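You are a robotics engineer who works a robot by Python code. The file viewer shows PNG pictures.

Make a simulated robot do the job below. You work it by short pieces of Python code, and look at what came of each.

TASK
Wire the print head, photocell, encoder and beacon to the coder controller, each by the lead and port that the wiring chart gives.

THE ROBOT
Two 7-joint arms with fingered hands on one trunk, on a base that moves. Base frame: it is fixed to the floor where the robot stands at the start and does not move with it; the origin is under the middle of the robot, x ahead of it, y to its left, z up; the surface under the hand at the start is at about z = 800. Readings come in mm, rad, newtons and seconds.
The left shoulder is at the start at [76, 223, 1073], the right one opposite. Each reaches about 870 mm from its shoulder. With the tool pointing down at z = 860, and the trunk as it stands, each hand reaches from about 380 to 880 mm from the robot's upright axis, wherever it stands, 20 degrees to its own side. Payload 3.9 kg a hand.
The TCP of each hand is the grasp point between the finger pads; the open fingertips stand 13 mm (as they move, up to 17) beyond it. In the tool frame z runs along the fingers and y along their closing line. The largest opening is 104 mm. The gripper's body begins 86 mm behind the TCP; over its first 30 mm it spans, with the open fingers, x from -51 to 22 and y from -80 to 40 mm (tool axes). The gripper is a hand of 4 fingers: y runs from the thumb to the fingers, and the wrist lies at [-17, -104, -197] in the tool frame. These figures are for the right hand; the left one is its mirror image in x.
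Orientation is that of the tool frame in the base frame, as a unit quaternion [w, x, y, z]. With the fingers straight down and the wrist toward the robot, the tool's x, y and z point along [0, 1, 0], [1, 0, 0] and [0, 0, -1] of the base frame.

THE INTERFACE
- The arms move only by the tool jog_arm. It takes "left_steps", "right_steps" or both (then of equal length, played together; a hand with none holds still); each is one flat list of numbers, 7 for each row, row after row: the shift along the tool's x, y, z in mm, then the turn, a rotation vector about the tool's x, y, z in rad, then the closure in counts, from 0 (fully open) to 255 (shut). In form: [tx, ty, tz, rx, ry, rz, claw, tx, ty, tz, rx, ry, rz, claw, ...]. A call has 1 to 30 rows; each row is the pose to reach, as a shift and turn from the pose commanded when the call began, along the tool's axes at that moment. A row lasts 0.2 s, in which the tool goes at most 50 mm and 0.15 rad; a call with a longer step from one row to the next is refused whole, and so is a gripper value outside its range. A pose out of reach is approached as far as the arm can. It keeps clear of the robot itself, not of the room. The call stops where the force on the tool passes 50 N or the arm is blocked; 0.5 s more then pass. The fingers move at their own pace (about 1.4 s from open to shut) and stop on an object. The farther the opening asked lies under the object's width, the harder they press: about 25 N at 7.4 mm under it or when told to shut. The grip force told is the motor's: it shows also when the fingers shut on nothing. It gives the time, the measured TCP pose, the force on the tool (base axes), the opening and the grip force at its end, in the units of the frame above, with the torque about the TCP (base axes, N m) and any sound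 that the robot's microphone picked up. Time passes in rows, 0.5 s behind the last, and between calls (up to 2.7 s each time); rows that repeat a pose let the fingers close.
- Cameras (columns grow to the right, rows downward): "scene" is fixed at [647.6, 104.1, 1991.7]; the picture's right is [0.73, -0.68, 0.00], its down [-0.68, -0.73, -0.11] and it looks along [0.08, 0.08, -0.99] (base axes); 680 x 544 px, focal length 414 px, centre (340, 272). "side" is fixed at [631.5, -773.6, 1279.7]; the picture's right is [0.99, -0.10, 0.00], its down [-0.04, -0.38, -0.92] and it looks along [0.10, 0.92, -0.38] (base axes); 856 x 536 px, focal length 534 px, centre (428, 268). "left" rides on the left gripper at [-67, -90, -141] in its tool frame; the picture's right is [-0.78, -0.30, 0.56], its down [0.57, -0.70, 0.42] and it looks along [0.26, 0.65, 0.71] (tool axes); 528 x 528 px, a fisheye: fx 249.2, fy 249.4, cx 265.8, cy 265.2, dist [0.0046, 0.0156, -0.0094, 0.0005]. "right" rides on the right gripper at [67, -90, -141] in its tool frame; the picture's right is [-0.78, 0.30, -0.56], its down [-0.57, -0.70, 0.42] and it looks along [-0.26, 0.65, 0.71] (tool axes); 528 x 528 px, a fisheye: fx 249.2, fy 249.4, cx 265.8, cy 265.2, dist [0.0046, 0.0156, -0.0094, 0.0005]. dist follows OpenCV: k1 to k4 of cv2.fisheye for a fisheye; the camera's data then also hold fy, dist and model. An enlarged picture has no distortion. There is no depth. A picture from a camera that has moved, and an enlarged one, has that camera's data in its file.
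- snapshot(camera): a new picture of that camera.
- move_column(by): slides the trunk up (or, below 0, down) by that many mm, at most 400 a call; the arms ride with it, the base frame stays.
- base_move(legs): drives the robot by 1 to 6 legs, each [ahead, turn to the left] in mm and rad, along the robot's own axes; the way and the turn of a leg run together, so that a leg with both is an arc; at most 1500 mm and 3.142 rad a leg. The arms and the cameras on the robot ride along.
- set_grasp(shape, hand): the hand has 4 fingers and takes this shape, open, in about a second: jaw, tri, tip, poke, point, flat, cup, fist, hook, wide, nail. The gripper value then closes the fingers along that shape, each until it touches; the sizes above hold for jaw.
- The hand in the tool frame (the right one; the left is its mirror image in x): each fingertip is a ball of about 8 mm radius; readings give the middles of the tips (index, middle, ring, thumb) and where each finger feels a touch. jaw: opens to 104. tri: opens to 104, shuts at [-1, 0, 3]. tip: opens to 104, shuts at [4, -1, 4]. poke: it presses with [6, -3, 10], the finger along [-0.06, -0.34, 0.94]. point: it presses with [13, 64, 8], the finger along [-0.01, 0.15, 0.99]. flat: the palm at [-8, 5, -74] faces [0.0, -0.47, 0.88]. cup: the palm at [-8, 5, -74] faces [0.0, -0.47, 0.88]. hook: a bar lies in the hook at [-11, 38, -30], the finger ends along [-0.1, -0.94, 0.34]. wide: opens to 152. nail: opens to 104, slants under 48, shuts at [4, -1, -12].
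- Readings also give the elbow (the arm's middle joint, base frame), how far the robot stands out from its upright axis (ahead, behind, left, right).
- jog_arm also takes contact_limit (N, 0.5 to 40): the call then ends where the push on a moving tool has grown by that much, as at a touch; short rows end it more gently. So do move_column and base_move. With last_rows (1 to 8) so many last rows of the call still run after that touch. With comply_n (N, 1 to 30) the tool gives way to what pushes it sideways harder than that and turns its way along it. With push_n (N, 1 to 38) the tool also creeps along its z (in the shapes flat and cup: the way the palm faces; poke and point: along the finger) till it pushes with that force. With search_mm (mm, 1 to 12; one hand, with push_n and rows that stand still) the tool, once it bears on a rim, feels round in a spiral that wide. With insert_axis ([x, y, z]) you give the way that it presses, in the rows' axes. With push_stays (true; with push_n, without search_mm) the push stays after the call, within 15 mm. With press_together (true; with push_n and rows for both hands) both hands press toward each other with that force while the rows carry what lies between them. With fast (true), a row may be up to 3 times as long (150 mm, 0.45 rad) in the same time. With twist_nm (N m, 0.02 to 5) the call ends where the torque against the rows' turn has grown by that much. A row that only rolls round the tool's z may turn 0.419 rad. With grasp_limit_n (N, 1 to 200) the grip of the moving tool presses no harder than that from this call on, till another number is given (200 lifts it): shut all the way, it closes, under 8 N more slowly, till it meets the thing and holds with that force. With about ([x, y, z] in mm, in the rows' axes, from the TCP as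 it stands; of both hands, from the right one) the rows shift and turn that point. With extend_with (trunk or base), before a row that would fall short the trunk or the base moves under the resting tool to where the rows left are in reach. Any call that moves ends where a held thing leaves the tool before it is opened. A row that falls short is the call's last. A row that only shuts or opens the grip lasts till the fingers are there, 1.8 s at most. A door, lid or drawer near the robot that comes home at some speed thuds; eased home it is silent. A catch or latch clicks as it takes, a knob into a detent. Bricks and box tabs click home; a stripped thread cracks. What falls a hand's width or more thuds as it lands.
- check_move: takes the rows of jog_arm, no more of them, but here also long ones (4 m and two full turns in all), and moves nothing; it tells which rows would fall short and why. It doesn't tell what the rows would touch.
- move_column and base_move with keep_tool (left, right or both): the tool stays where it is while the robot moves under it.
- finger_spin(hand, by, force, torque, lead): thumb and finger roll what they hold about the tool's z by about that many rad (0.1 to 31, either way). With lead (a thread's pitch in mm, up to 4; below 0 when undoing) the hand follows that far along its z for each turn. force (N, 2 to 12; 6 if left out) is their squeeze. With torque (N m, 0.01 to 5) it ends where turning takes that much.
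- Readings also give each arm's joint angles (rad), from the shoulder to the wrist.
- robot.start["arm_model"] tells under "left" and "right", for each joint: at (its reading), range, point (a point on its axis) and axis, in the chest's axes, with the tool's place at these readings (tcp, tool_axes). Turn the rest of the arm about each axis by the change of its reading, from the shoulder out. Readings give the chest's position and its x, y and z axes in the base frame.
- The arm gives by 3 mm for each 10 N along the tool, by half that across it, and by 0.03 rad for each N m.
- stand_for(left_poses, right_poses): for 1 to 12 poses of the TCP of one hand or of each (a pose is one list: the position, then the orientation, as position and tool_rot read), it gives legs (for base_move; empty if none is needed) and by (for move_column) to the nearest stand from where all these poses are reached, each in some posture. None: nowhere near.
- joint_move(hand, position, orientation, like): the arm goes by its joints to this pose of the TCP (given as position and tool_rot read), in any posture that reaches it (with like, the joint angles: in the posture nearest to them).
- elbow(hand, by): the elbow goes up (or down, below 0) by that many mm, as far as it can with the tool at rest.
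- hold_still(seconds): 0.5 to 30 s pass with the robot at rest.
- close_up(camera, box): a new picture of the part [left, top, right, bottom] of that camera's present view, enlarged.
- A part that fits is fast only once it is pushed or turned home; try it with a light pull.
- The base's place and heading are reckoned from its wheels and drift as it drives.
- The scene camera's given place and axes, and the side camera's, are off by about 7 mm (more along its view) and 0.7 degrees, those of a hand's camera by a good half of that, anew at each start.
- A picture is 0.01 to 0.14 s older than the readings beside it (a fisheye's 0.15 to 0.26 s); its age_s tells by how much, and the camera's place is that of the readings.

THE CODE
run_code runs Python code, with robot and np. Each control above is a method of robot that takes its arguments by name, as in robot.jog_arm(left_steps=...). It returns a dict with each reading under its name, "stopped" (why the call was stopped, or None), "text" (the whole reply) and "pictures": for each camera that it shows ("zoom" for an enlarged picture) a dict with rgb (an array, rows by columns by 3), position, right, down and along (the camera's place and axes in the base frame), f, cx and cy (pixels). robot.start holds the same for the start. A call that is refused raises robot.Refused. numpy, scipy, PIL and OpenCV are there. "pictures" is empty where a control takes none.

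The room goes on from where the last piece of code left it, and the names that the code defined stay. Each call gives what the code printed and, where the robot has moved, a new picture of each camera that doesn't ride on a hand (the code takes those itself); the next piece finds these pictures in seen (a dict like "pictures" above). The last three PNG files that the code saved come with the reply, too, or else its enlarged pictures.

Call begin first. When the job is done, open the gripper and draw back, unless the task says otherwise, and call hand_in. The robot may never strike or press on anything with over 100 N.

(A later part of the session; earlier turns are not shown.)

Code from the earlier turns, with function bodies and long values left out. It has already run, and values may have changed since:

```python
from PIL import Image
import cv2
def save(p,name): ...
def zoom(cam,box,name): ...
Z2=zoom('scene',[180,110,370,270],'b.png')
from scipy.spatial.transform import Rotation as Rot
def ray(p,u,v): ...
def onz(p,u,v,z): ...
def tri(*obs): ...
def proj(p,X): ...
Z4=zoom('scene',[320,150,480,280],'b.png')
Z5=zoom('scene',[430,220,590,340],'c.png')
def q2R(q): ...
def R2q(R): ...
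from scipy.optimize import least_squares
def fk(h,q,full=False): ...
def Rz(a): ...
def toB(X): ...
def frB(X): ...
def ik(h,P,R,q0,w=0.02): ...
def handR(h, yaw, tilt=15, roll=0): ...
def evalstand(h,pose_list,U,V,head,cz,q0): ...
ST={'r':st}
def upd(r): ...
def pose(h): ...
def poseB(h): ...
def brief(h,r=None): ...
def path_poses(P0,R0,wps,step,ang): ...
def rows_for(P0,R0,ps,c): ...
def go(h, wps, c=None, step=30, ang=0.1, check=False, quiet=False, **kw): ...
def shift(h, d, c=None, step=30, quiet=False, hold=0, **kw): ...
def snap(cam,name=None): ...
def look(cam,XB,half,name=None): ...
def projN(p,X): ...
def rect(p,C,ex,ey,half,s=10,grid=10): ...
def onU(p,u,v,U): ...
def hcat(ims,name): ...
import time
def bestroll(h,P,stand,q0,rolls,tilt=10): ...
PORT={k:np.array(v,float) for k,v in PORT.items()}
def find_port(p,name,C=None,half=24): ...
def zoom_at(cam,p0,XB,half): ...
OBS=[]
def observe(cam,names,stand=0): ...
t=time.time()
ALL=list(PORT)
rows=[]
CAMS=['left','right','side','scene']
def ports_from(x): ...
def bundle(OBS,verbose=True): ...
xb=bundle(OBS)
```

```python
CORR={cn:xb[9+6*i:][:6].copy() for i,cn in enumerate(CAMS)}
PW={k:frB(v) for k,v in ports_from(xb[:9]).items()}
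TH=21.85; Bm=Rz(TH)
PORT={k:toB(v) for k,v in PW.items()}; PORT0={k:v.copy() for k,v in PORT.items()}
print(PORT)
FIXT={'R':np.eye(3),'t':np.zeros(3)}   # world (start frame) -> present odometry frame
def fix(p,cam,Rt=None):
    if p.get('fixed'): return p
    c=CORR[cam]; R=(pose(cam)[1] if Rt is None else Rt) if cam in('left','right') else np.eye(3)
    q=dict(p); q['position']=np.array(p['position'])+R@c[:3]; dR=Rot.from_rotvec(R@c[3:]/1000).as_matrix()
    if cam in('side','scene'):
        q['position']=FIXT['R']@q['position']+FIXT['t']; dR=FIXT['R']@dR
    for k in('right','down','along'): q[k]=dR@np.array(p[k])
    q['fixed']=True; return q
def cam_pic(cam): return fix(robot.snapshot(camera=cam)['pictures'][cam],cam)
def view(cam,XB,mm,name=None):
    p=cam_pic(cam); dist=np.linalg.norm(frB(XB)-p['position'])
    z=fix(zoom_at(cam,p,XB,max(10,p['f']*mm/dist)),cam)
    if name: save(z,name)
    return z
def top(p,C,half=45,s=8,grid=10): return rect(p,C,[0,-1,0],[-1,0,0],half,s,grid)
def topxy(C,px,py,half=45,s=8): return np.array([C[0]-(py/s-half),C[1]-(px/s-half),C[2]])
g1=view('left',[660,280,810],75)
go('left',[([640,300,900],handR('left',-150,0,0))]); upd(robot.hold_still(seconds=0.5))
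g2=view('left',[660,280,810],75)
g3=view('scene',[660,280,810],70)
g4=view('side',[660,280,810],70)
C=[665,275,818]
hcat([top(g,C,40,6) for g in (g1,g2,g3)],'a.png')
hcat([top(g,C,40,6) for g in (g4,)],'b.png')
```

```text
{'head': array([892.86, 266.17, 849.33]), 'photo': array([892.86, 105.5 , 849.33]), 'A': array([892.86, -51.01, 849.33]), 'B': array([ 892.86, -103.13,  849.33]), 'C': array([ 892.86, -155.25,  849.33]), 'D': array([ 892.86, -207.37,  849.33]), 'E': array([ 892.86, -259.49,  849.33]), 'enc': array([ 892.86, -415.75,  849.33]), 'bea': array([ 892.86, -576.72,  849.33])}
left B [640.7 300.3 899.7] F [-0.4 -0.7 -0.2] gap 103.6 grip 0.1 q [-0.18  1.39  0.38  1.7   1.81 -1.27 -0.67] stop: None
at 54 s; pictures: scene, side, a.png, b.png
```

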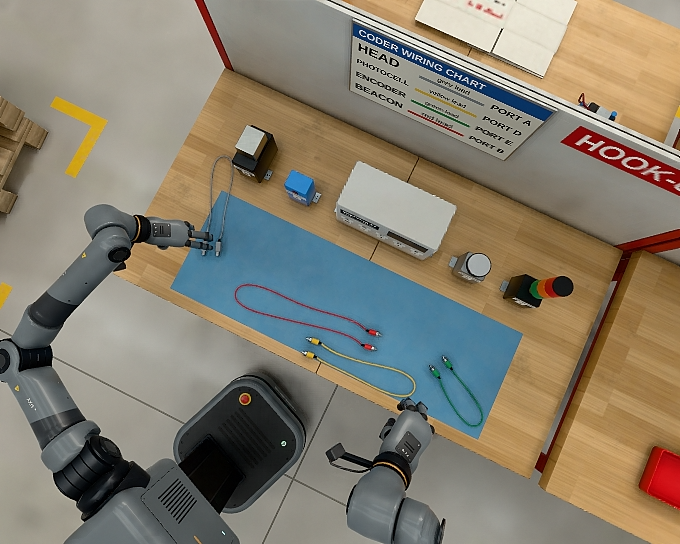

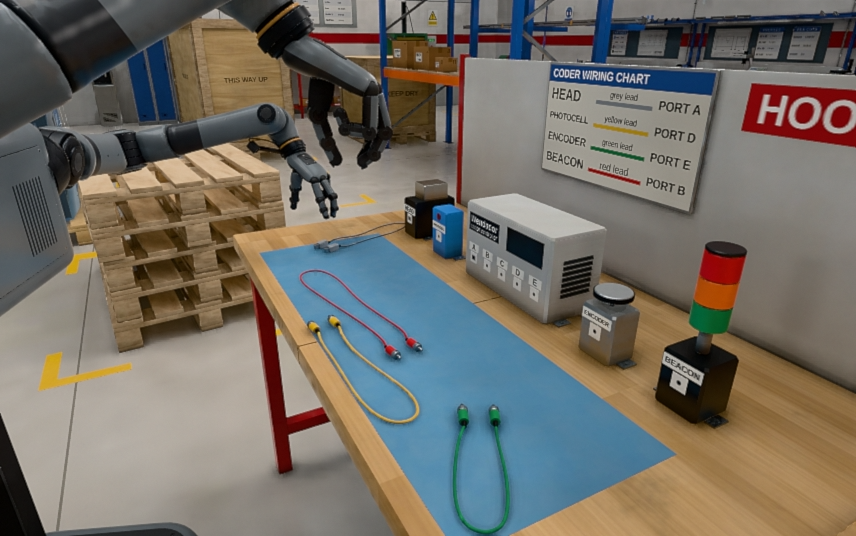

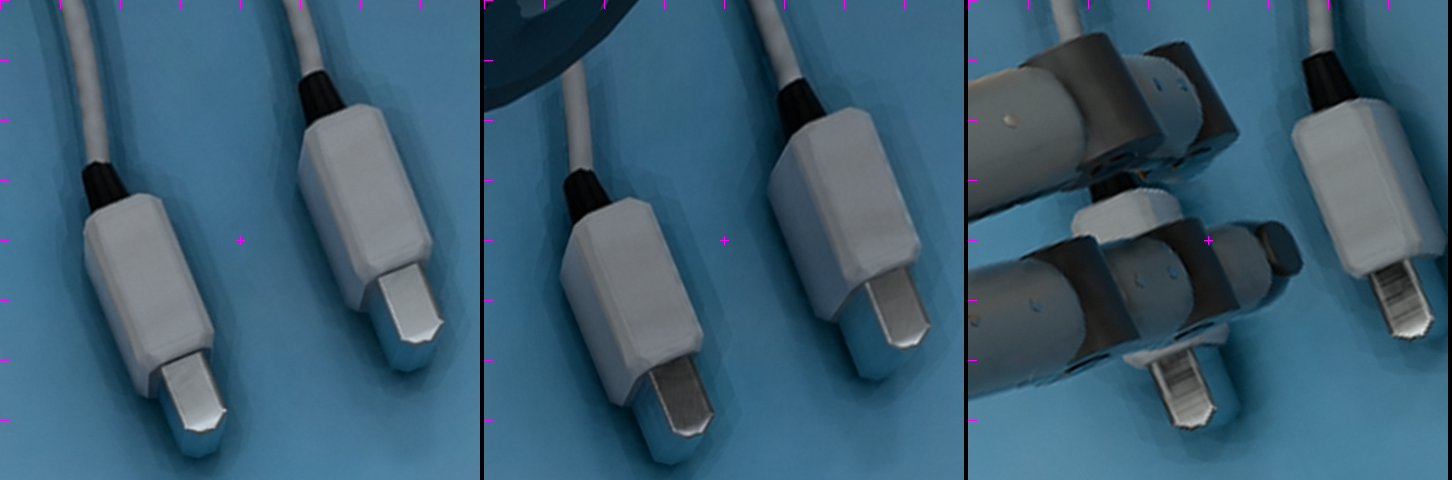

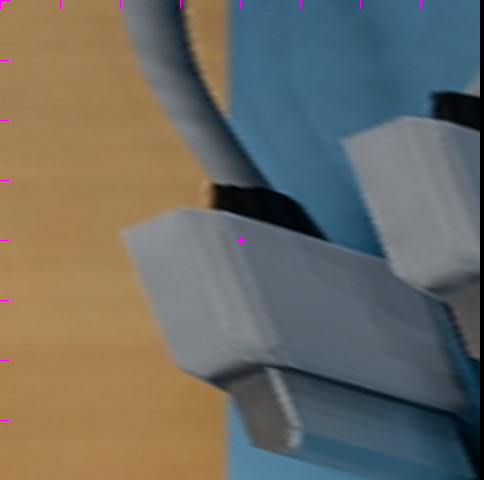

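```python
r=upd(robot.set_grasp(shape='poke',hand='left')); print(r['left_fingertips'])
Rg=handR('left',-159.3,0,0)
tipP=np.array(r['left_fingertips'][0])
go('left',[(np.array([660,200,830.]),Rg)])
r=shift('left',[0,0,-12],step=3,contact_limit=1.5)
r=shift('left',[0,0,-12],step=1.5,contact_limit=1.5)
r=upd(robot.hold_still(seconds=1)); print(r['text'])
P,R=poseB('left'); print('tip centre',P+R@np.array(r['left_fingertips'][0]))
v=view('side',P,40,'a.png'); v=view('left',P,50,'b.png')
```

```text
[[-6.8, 3.0, 4.1], [11.0, -2.7, -42.9], [30.1, -7.5, -50.4], [-13.2, -0.4, -35.9]]
left B [659.5 200.5 831.6] F [ 0.   0.  -1.1] gap 0.1 grip 0.2 q [ 0.16  1.3  -0.06  1.69  1.72 -1.19 -0.7 ] stop: None
left B [660.4 199.6 818.7] F [-0.1 -1.1  0.4] gap 0.1 grip 0.0 q [ 0.15  1.29 -0.07  1.69  1.71 -1.17 -0.71] stop: None
left B [660.4 200.4 811.1] F [ 0.6 -0.   1.3] gap 0.1 grip 0.2 q [ 0.15  1.28 -0.08  1.68  1.7  -1.16 -0.72] stop: stopped in row 7 (left hand): the force on the tool changed by as much as was asked; the commanded pose now lies on the row's line, as far along as the tool got
    ["stopped in row 7 (left hand): the force on the tool changed by as much as was asked; the commanded pose now lies on the row's line, as far along as the tool got", 'left_touch: [[-10.6, 3.0, 11.1], -, -, -]']
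time_s: 61.1
left_position: [538.4, 431.8, 810.8]
left_tool_rot: [0.002, 0.932, 0.363, -0.001]
left_contact_force: [0.5, -0.7, 0.2]
left_mean force: [-0.27, 0.11, 0.7]
left_wrist_torque: [0.0, 0.03, 0.01]
left_finger_gap: 0.1
left_grip_force: 0.1
left_shape: poke
left_fingertips: [[-6.7, -0.1, 3.1], [11.5, -2.3, -45.6], [29.2, -6.2, -53.9], [-6.9, -4.4, -39.6]]
left_joint angles: [0.154, 1.276, -0.08, 1.682, 1.702, -1.164, -0.716]
left_elbow: [127.6, 494.6, 1007.1]
right_position: [605.5, -116.1, 1151.0]
right_tool_rot: [-0.002, 0.699, 0.715, 0.0]
right_contact_force: [0.8, -0.3, 0.5]
right_mean force: [0.04, -0.04, -0.32]
right_wrist_torque: [-0.01, 0.0, 0.0]
right_finger_gap: 16.8
right_grip_force: 0.1
right_shape: tri
right_fingertips: [[7.9, 15.8, 4.2], [-11.1, 15.6, 4.2], [-30.0, -6.5, -53.7], [-0.1, -17.4, 3.0]]
right_joint angles: [1.744, 1.101, -1.052, 1.424, -1.705, 1.534, -2.452]
right_elbow: [303.1, -382.6, 1216.7]
trunk travel left (down, up): [-539.0, 401.0]
robot x, y, heading: [1.9, 0.9, 0.002]
stands out: [662.0, 235.0, 566.0, 453.0]
chest position: [1.7, -1.0, 1086.3]
chest axes: [[1.0, 0.0, -0.0001], [0.0, 1.0, 0.0], [0.0001, 0.0, 1.0]]
tip centre [654.12 198.11 807.72]
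at 61 s; pictures: scene, side, a.png, b.png
```

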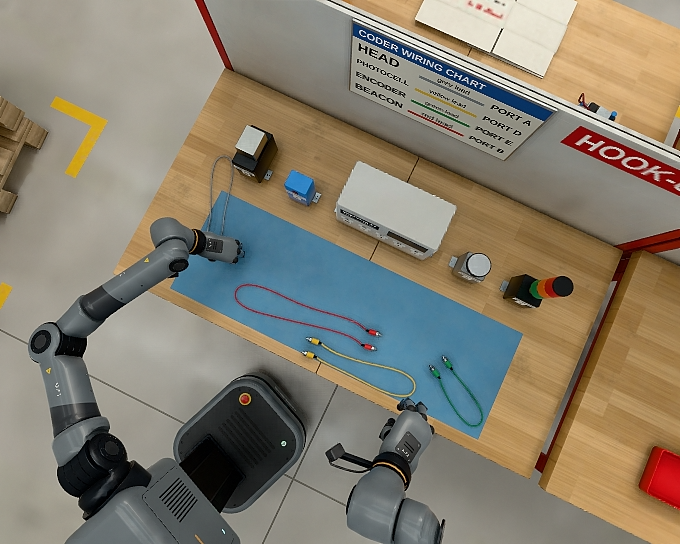

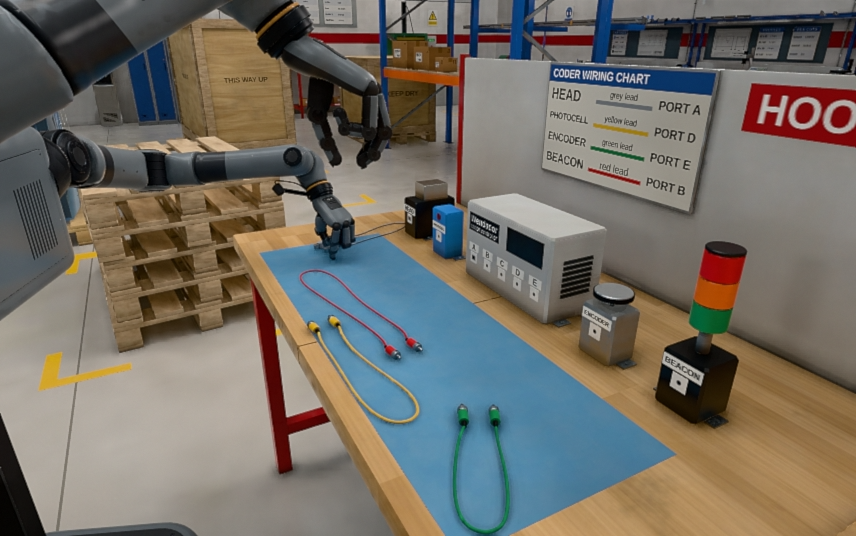

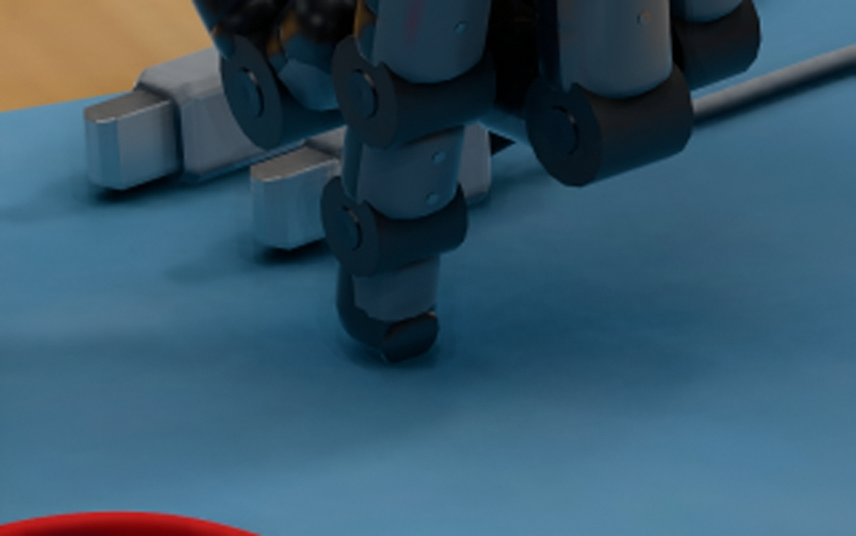

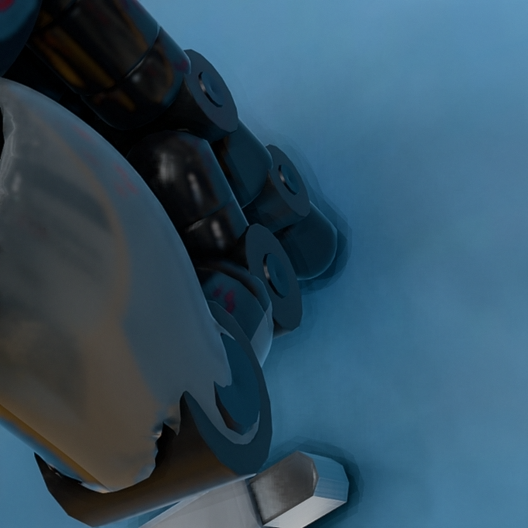

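```python
shift('left',[0,0,30])
c2=np.array([673,253.9,0]); off=Rg@np.array([-6.7,1,0])
T=c2-off; T[2]=835
go('left',[(T,Rg)])
P,R=poseB('left'); shift('left',[T[0]-P[0],T[1]-P[1],0])
r=shift('left',[0,0,-12],step=1,contact_limit=1.5)
r=upd(robot.hold_still(seconds=1)); print(r['left_mean force'],r['left_fingertips'])
v=view('side',[673,254,815],30,'a.png'); v=view('left',[673,254,815],40,'b.png')
```

```text
left B [660.5 199.6 840.9] F [0.2 0.6 0.1] gap 0.1 grip 0.0 q [ 0.16  1.31 -0.04  1.7   1.73 -1.2  -0.68] stop: None
left B [676.9 257.7 834.9] F [-0.4 -0.3 -0.7] gap 0.1 grip 0.0 q [ 0.18  1.3  -0.01  1.52  1.77 -1.28 -0.85] stop: None
left B [682.5 257.8 834.9] F [-0.1  0.  -1.1] gap 0.1 grip 0.1 q [ 0.2   1.3  -0.02  1.51  1.76 -1.28 -0.85] stop: None
left B [681.4 257.7 827.9] F [-1.   0.1  0.9] gap 0.1 grip 0.0 q [ 0.2   1.29 -0.03  1.5   1.76 -1.28 -0.86] stop: stopped in row 10 (left hand): the force on the tool changed by as much as was asked; the commanded pose now lies on the row's line, as far along as the tool got
    ["stopped in row 10 (left hand): the force on the tool changed by as much as was asked; the commanded pose now lies on the row's line, as far along as the tool got", 'left_touch: [[-11.1, 1.6, 11.7], -, -, -]']
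[0.11, -0.32, 0.6] [[-6.7, -0.1, 3.1], [11.5, -2.3, -45.6], [29.2, -6.2, -53.9], [-6.8, -3.3, -40.2]]
at 67 s; pictures: scene, side, a.png, b.png
```

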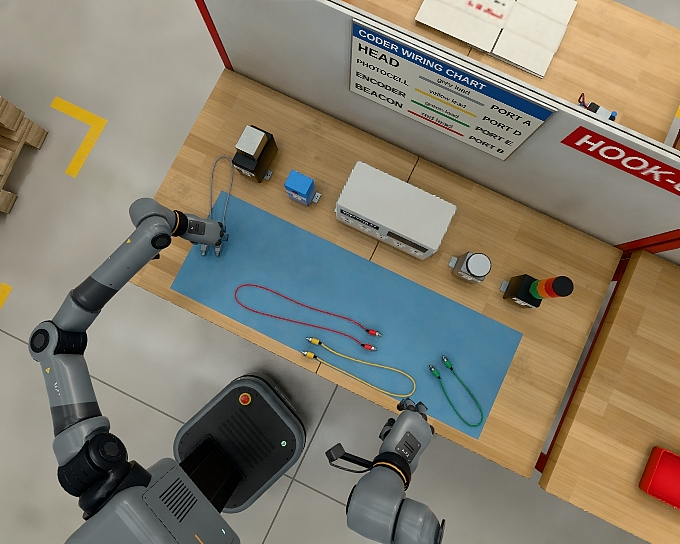

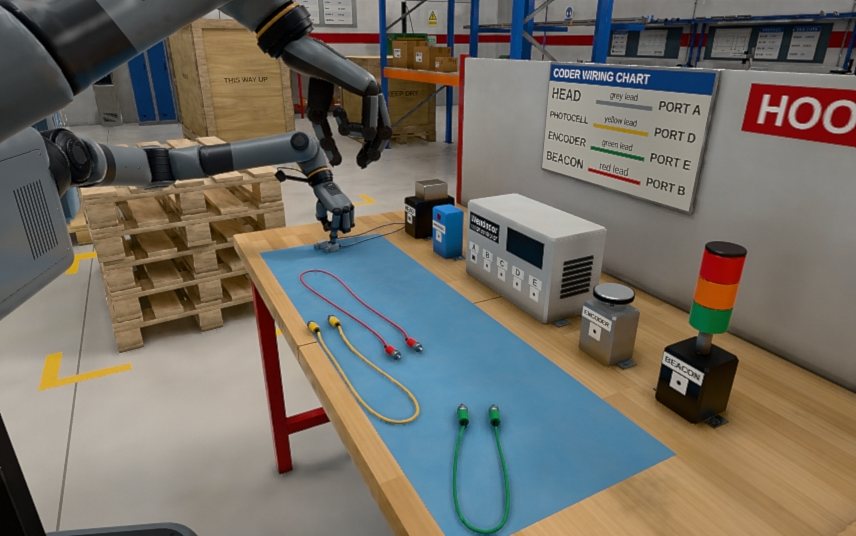

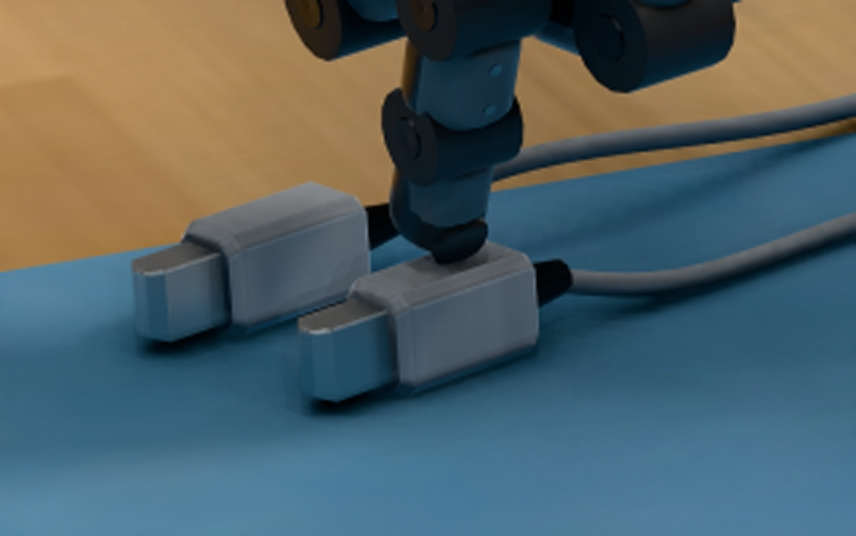

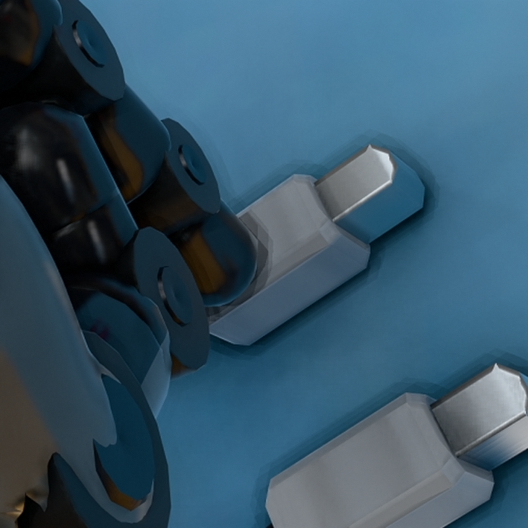

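```python
yd=Rg[:,1]
r=shift('left',yd*12+[0,0,-0.3],step=1.5)
print(r['left_fingertips'][0])
v=view('side',[673,254,815],30,'a.png'); v=view('left',[673,250,815],40,'b.png')
```

```text
left B [685.7 247.3 830.1] F [0.7 0.1 0.7] gap 0.1 grip 0.0 q [ 0.23  1.27 -0.06  1.51  1.74 -1.27 -0.84] stop: None
[-7.1, -1.0, 2.6]
at 69 s; pictures: scene, side, a.png, b.png
```

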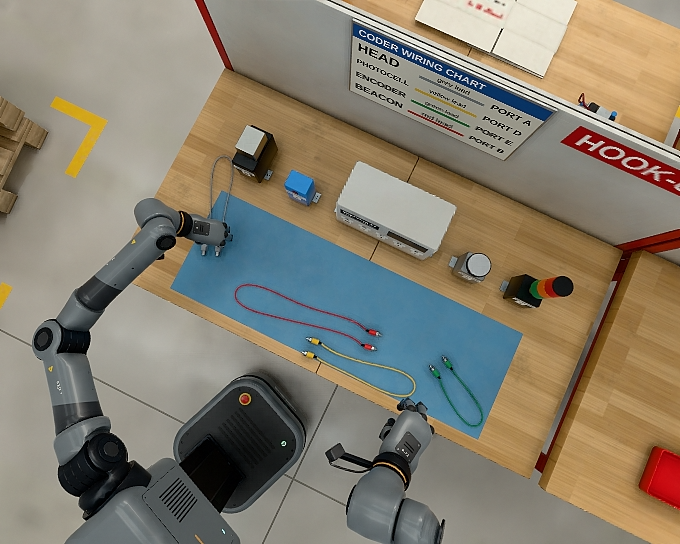

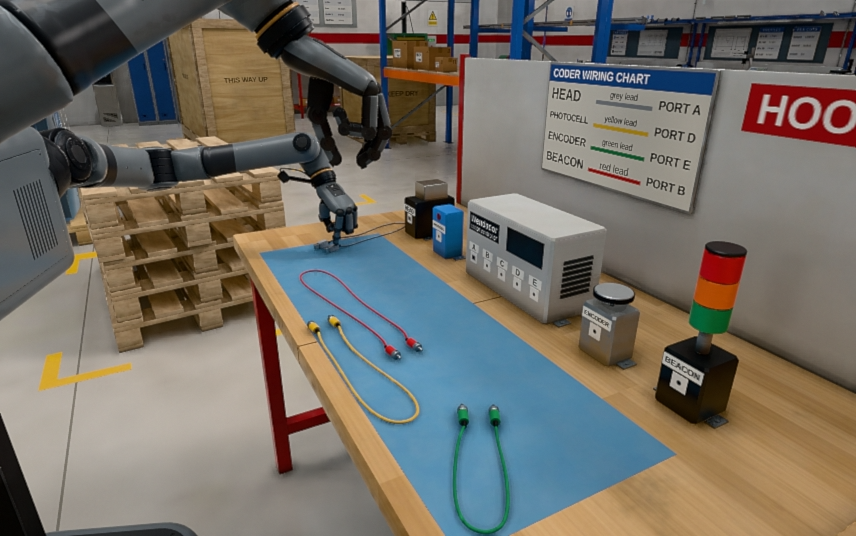

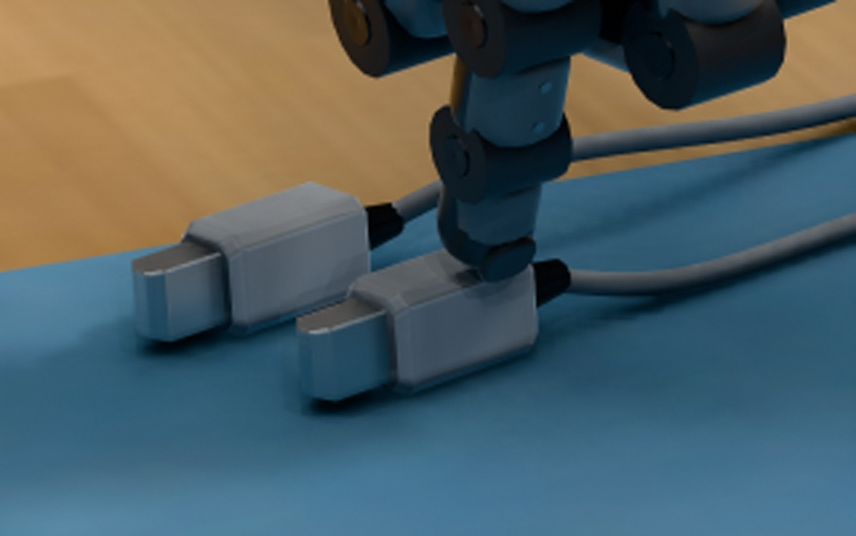

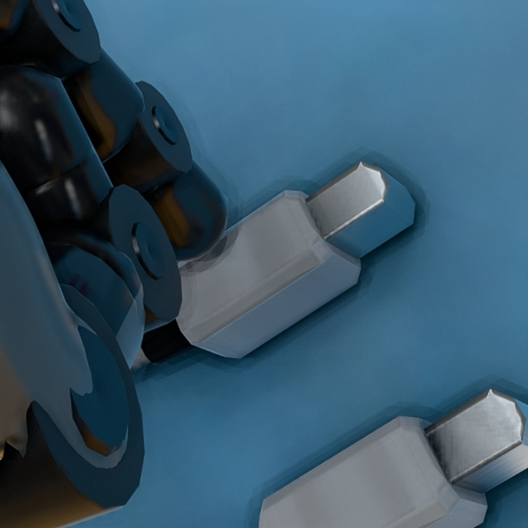

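```python
def settle(h,t=0.5):
    upd(robot.hold_still(seconds=t)); return poseB(h)
shift('left',[0,0,12],quiet=True)
Rg2=handR('left',-159.3,0,22)
T=np.array([673,253.9,817+8+6])-yd*1.0-Rg2@np.array([-6.7,0,3.1])
go('left',[(T,Rg2)]); P,R=settle('left'); print(P-T)
r=shift('left',[T[0]-P[0],T[1]-P[1],-12],step=1,contact_limit=1.5)
P,R=settle('left'); print(P+R@np.array(ST['r']['left_fingertips'][0]))
r=shift('left',[0,0,0],hold=3,push_n=2)
r=shift('left',yd*12,step=1.0,push_n=2)
print(r['left_fingertips'][0])
v=view('side',[673,254,815],30,'a.png'); v=view('left',[673,250,815],40,'b.png')
```

```text
left B [679.6 259.5 834.6] F [-0.4 -1.   0.5] gap 0.1 grip 0.1 q [ 0.05  1.13  0.25  1.41  1.99 -1.26 -1.13] stop: None
[1.16 1.09 0.63]
left B [678.9 258.  826.5] F [ 0.2 -0.3  0.9] gap 0.1 grip 0.0 q [ 0.05  1.12  0.24  1.41  1.98 -1.25 -1.13] stop: stopped in row 10 (left hand): the force on the tool changed by as much as was asked; the commanded pose now lies on the row's line, as far along as the tool got
    ["stopped in row 10 (left hand): the force on the tool changed by as much as was asked; the commanded pose now lies on the row's line, as far along as the tool got", 'left_touch: [[-8.9, 0.4, 10.6], -, -, -]']
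[673.03 254.32 823.4 ]
left B [679.  257.8 826.4] F [-0.4 -0.4  3.3] gap 0.1 grip 0.1 q [ 0.05  1.11  0.24  1.41  1.98 -1.25 -1.13] stop: None
    ['left_touch: [[-11.8, 0.1, 10.5], -, -, -]']
left B [683.4 246.2 827.4] F [ 0.1 -0.   2.6] gap 0.1 grip 0.0 q [ 0.07  1.11  0.22  1.42  1.97 -1.24 -1.11] stop: None
    ['left_touch: [[-6.9, -4.5, 8.5], -, -, -]']
[-6.9, 0.1, 3.3]
at 79 s; pictures: scene, side, a.png, b.png
```

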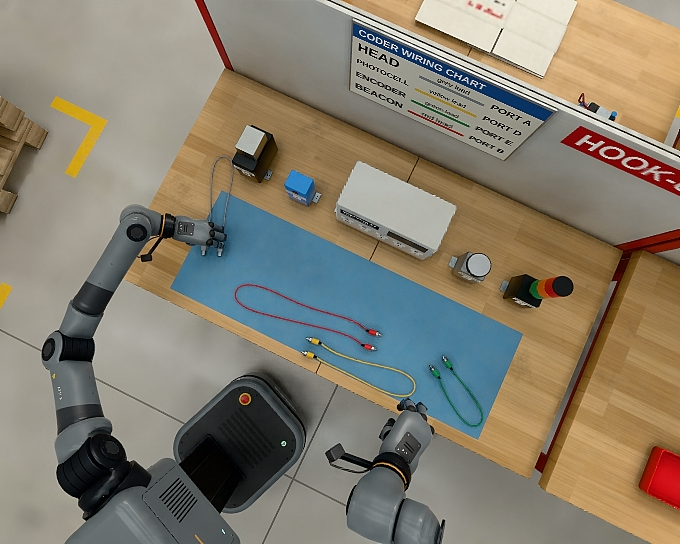

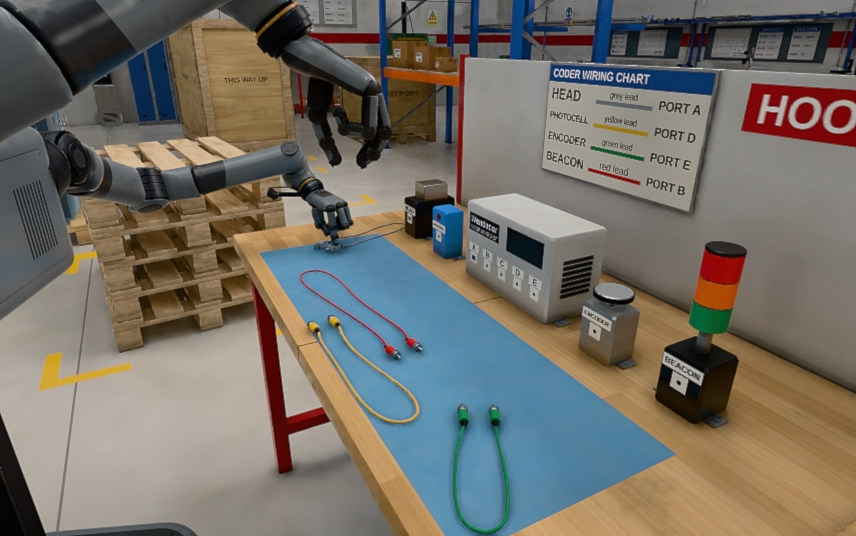

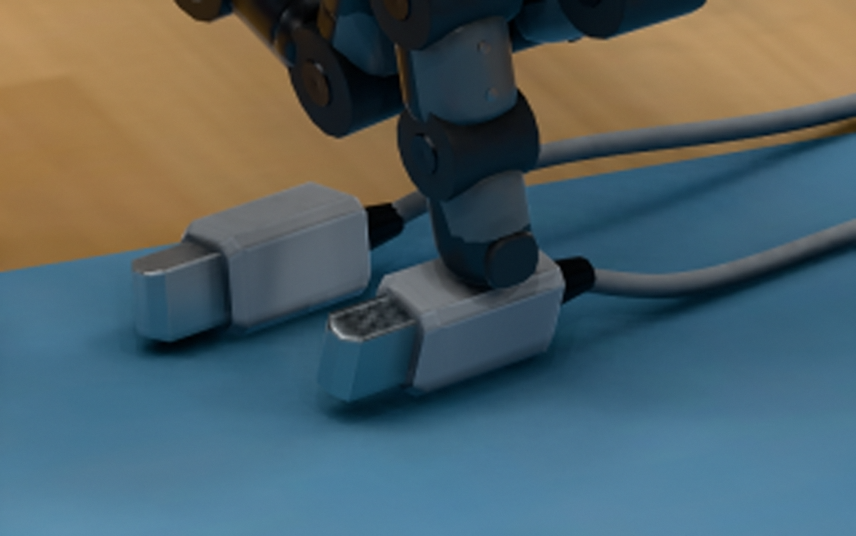

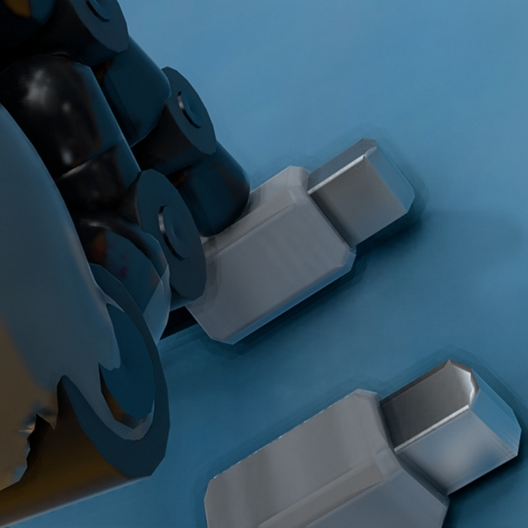

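```python
r=shift('left',yd*8,step=0.8,push_n=1.5)
v=view('side',[675,245,815],30,'a.png'); v=view('left',[675,245,815],40,'b.png')
```

```text
left B [686.  238.1 827.9] F [ 0.5  0.7 -0.2] gap 0.1 grip 0.0 q [ 0.08  1.1   0.21  1.43  1.96 -1.23 -1.1 ] stop: None
at 81 s; pictures: scene, side, a.png, b.png
```

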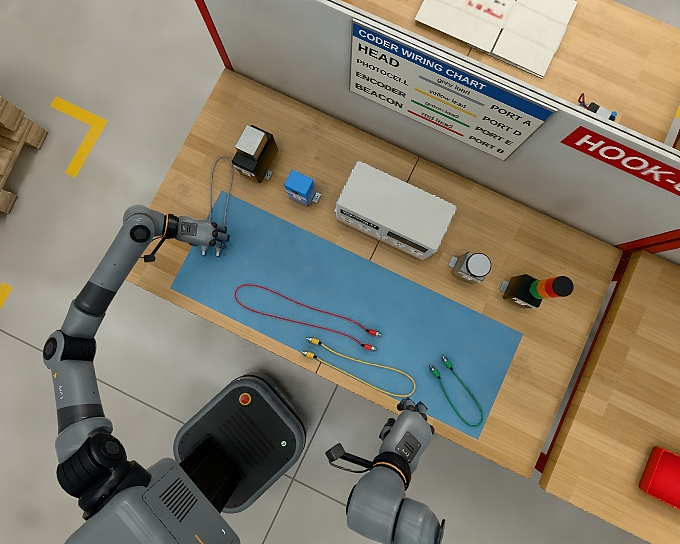

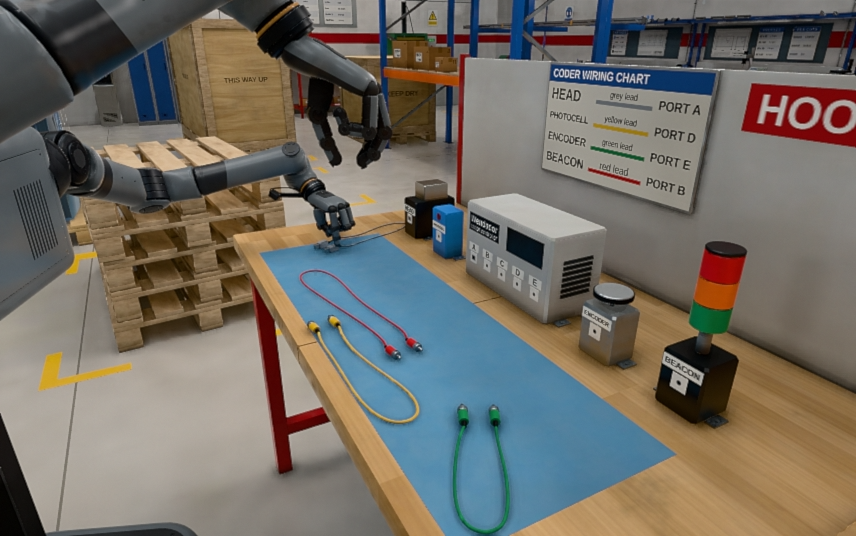

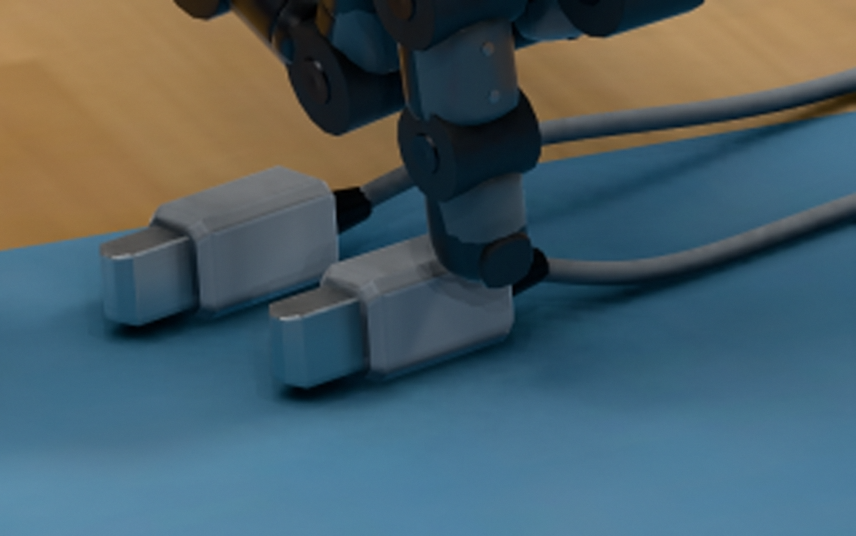

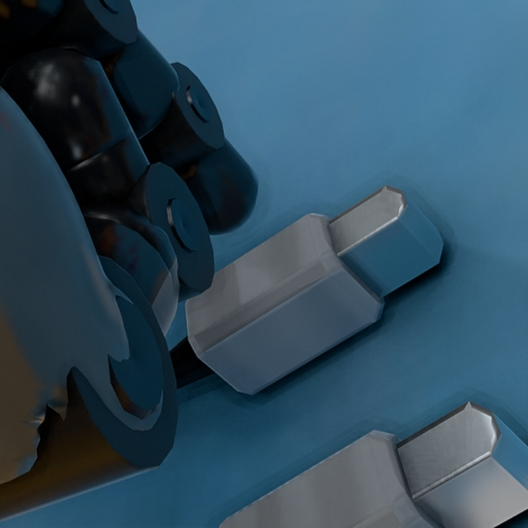

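```python
shift('left',[0,0,10],quiet=True)
ball=np.array([-6.7,0,3.1])
T=np.array([673.4,252.8,817+8+5])-yd*4.5-Rg2@ball
go('left',[(T,Rg2)]); P,R=settle('left'); print(P-T)
r=shift('left',[T[0]-P[0],T[1]-P[1],-12],step=1,contact_limit=1.5,quiet=True)
r=shift('left',[0,0,0],hold=3,push_n=3)
ims=[]
for d,dz in [(6,0),(6,0),(4,-0.5),(4,-1.5)]:
    r=shift('left',yd*d+[0,0,dz],step=0.5,push_n=3,hold=1)
    ims.append(cv2.resize(view('left',[675,248,810],32)['rgb'],(400,400)))
hcat(ims,'a.png')
v=view('side',[675,245,815],30,'b.png')
```

```text
left B [678.3 260.6 831.8] F [-0.1 -0.6  0.6] gap 0.1 grip 0.1 q [ 0.05  1.12  0.26  1.41  1.98 -1.27 -1.12] stop: None
[ 0.73 -0.47 -1.17]
left B [678.  259.4 826.6] F [ 0.6 -0.   1.3] gap 0.1 grip 0.1 q [ 0.05  1.11  0.25  1.41  1.97 -1.26 -1.13] stop: stopped in row 9 (left hand): the force on the tool changed by as much as was asked; the commanded pose now lies on the row's line, as far along as the tool got
    ["stopped in row 9 (left hand): the force on the tool changed by as much as was asked; the commanded pose now lies on the row's line, as far along as the tool got", 'left_touch: [[-11.7, 1.3, 10.7], -, -, -]']
left B [678.  259.7 826.3] F [-0.5 -0.8  3.1] gap 0.1 grip 0.1 q [ 0.05  1.11  0.25  1.41  1.97 -1.26 -1.13] stop: None
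    ['left_touch: [[-9.8, 0.5, 11.8], -, -, -]']
left B [680.  254.9 827.6] F [ 0.7 -0.4  2.9] gap 0.1 grip 0.0 q [ 0.06  1.11  0.24  1.42  1.96 -1.26 -1.11] stop: None
    ['left_touch: [[-10.7, -4.8, 8.6], -, -, -]']
left B [680.8 250.1 826.5] F [-0.9  0.6  2.2] gap 0.1 grip 0.1 q [ 0.07  1.11  0.23  1.42  1.96 -1.25 -1.11] stop: None
    ['left_touch: [[-9.6, -6.9, 8.3], -, -, -]']
left B [684.1 245.2 827.8] F [-0.4  0.6  3.6] gap 0.1 grip 0.1 q [ 0.07  1.1   0.22  1.43  1.95 -1.24 -1.1 ] stop: None
    ['left_touch: [[-10.3, -8.3, 8.0], -, -, -]']
left B [684.3 242.3 828.5] F [ 0.2 -0.6  2.9] gap 0.1 grip 0.0 q [ 0.08  1.1   0.22  1.43  1.94 -1.24 -1.09] stop: None
    ['left_touch: [[-9.9, -7.3, 7.7], -, -, -]']
at 97 s; pictures: scene, side, a.png, b.png
```

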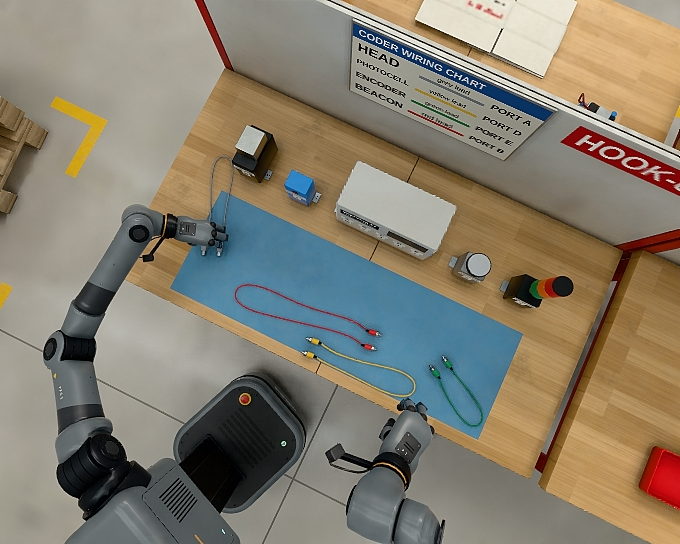

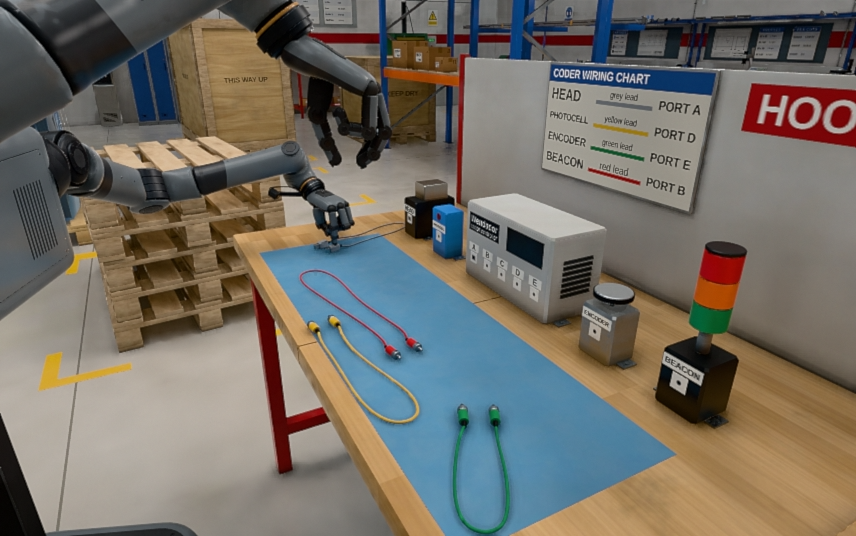

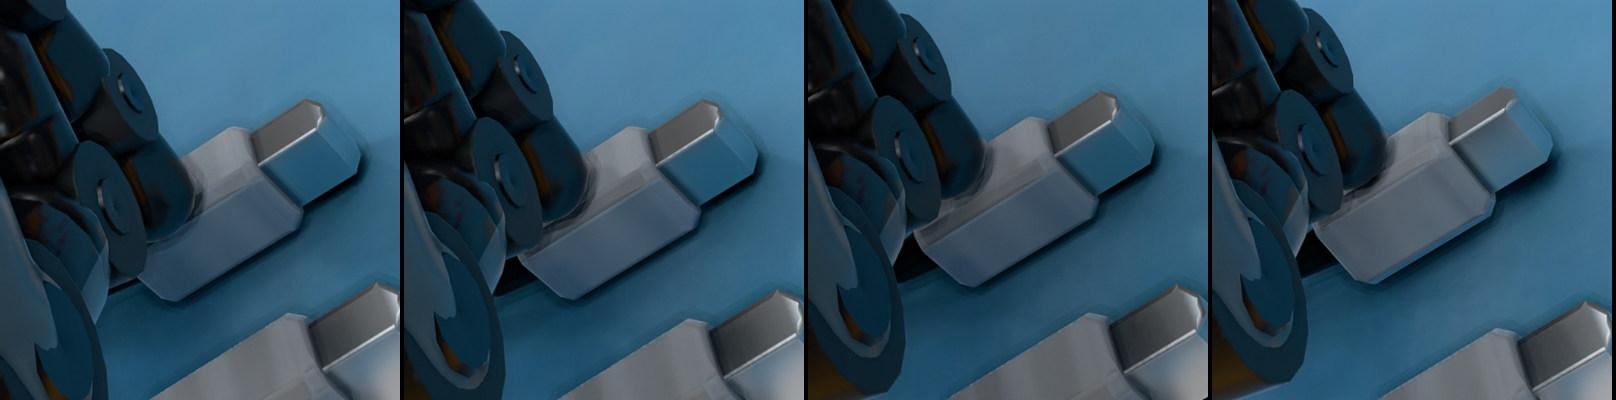

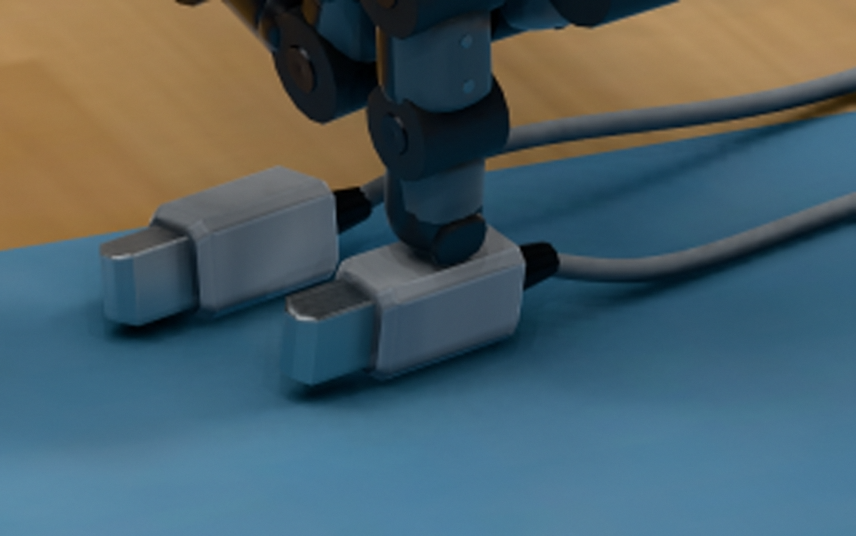

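```python
ims=[]
for d,dz in [(3,0),(3,-0.3),(3,-0.5)]:
    r=shift('left',yd*d+[0,0,dz],step=0.4,push_n=3,hold=1); print(r['left_fingertips'][0])
    ims.append(cv2.resize(view('left',[675,245,810],32)['rgb'],(400,400)))
hcat(ims,'a.png')
v=view('side',[675,245,815],30,'b.png')
```

```text
left B [685.4 237.6 827.8] F [0.1 0.8 2.1] gap 0.1 grip 0.1 q [ 0.09  1.1   0.21  1.43  1.94 -1.24 -1.09] stop: None
    ['left_touch: [[-6.8, -10.6, 4.1], -, -, -]']
[-6.1, -7.8, -1.1]
left B [686.  235.7 827.4] F [0.5 0.2 2.9] gap 0.1 grip 0.1 q [ 0.09  1.1   0.2   1.44  1.94 -1.23 -1.08] stop: None
    ['left_touch: [[-6.4, -12.6, 2.6], -, -, -]']
[-6.1, -7.8, -1.1]
left B [688.1 232.6 826.6] F [-0.  -0.6  2.9] gap 0.1 grip 0.0 q [ 0.1   1.09  0.2   1.43  1.93 -1.23 -1.08] stop: None
    ['left_touch: [[-6.0, -13.0, 1.5], -, -, -]']
[-6.1, -7.8, -1.1]
at 103 s; pictures: scene, side, a.png, b.png
```

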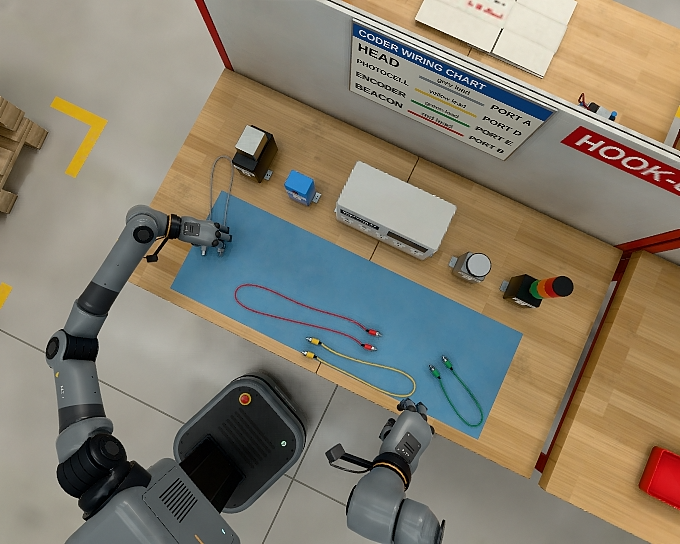

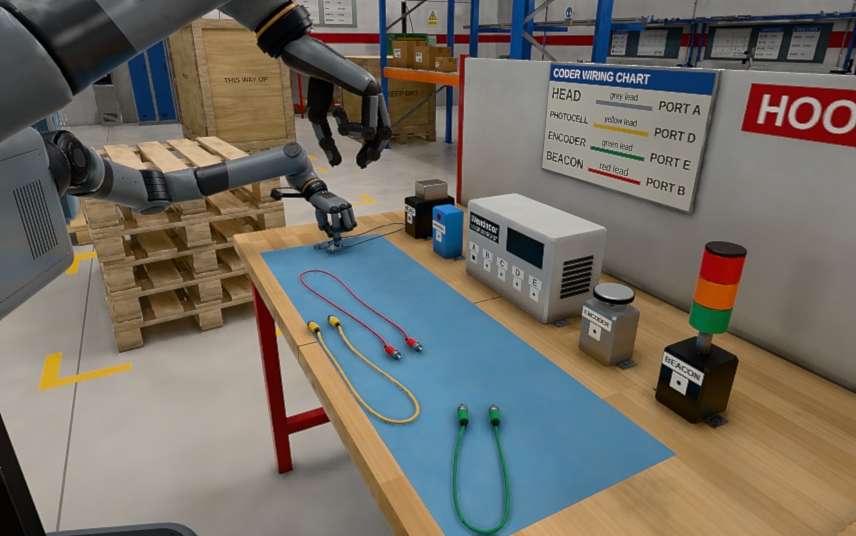

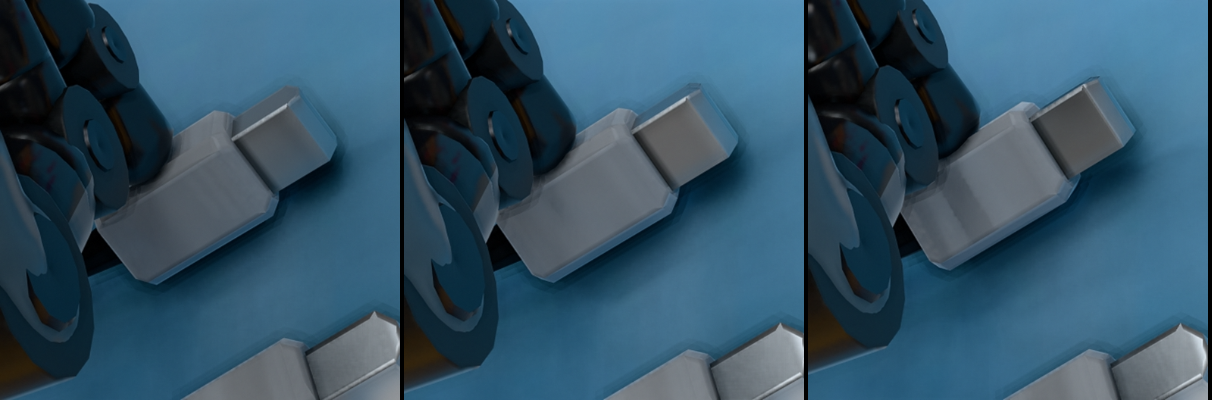

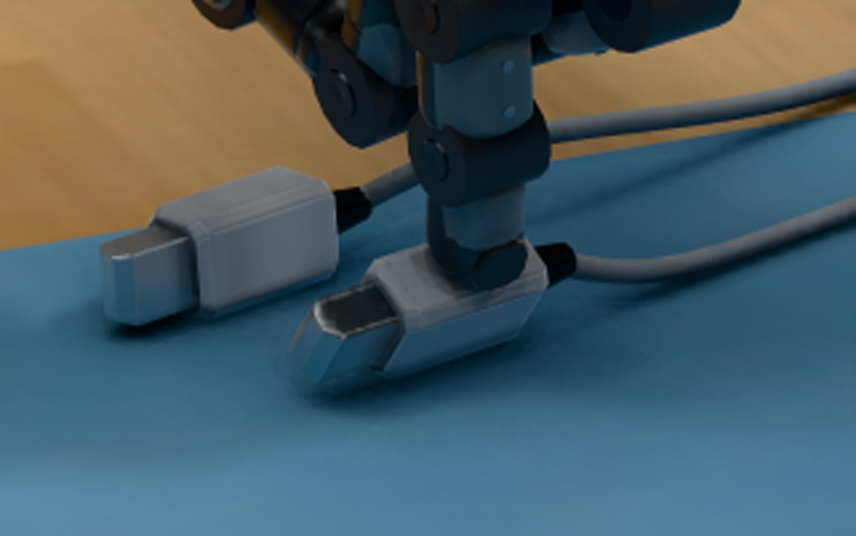

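```python
ims=[]
for d,dz in [(3,-1),(3,-1.3)]:
    r=shift('left',yd*d+[0,0,dz],step=0.4,push_n=3,hold=1); print(r['left_fingertips'][0])
    ims.append(cv2.resize(view('left',[677,242,810],32)['rgb'],(400,400)))
    if r['left_contact_force'][2]<1: break
hcat(ims,'a.png')
v=view('side',[675,245,815],30,'b.png')
```

```text
left B [687.5 230.1 824.9] F [ 0.6 -0.1  2.1] gap 0.1 grip 0.2 q [ 0.1   1.09  0.19  1.44  1.93 -1.22 -1.08] stop: None
    ['left_touch: [[-6.9, -12.9, 2.0], -, -, -]']
[-6.1, -7.8, -1.1]
left B [689.6 227.5 823.5] F [ 0.7 -1.4  2.3] gap 0.1 grip 0.1 q [ 0.11  1.08  0.18  1.44  1.92 -1.22 -1.08] stop: None
    ['left_touch: [[-6.7, -14.0, 1.0], -, -, -]']
[-6.1, -7.8, -1.1]
at 107 s; pictures: scene, side, a.png, b.png
```

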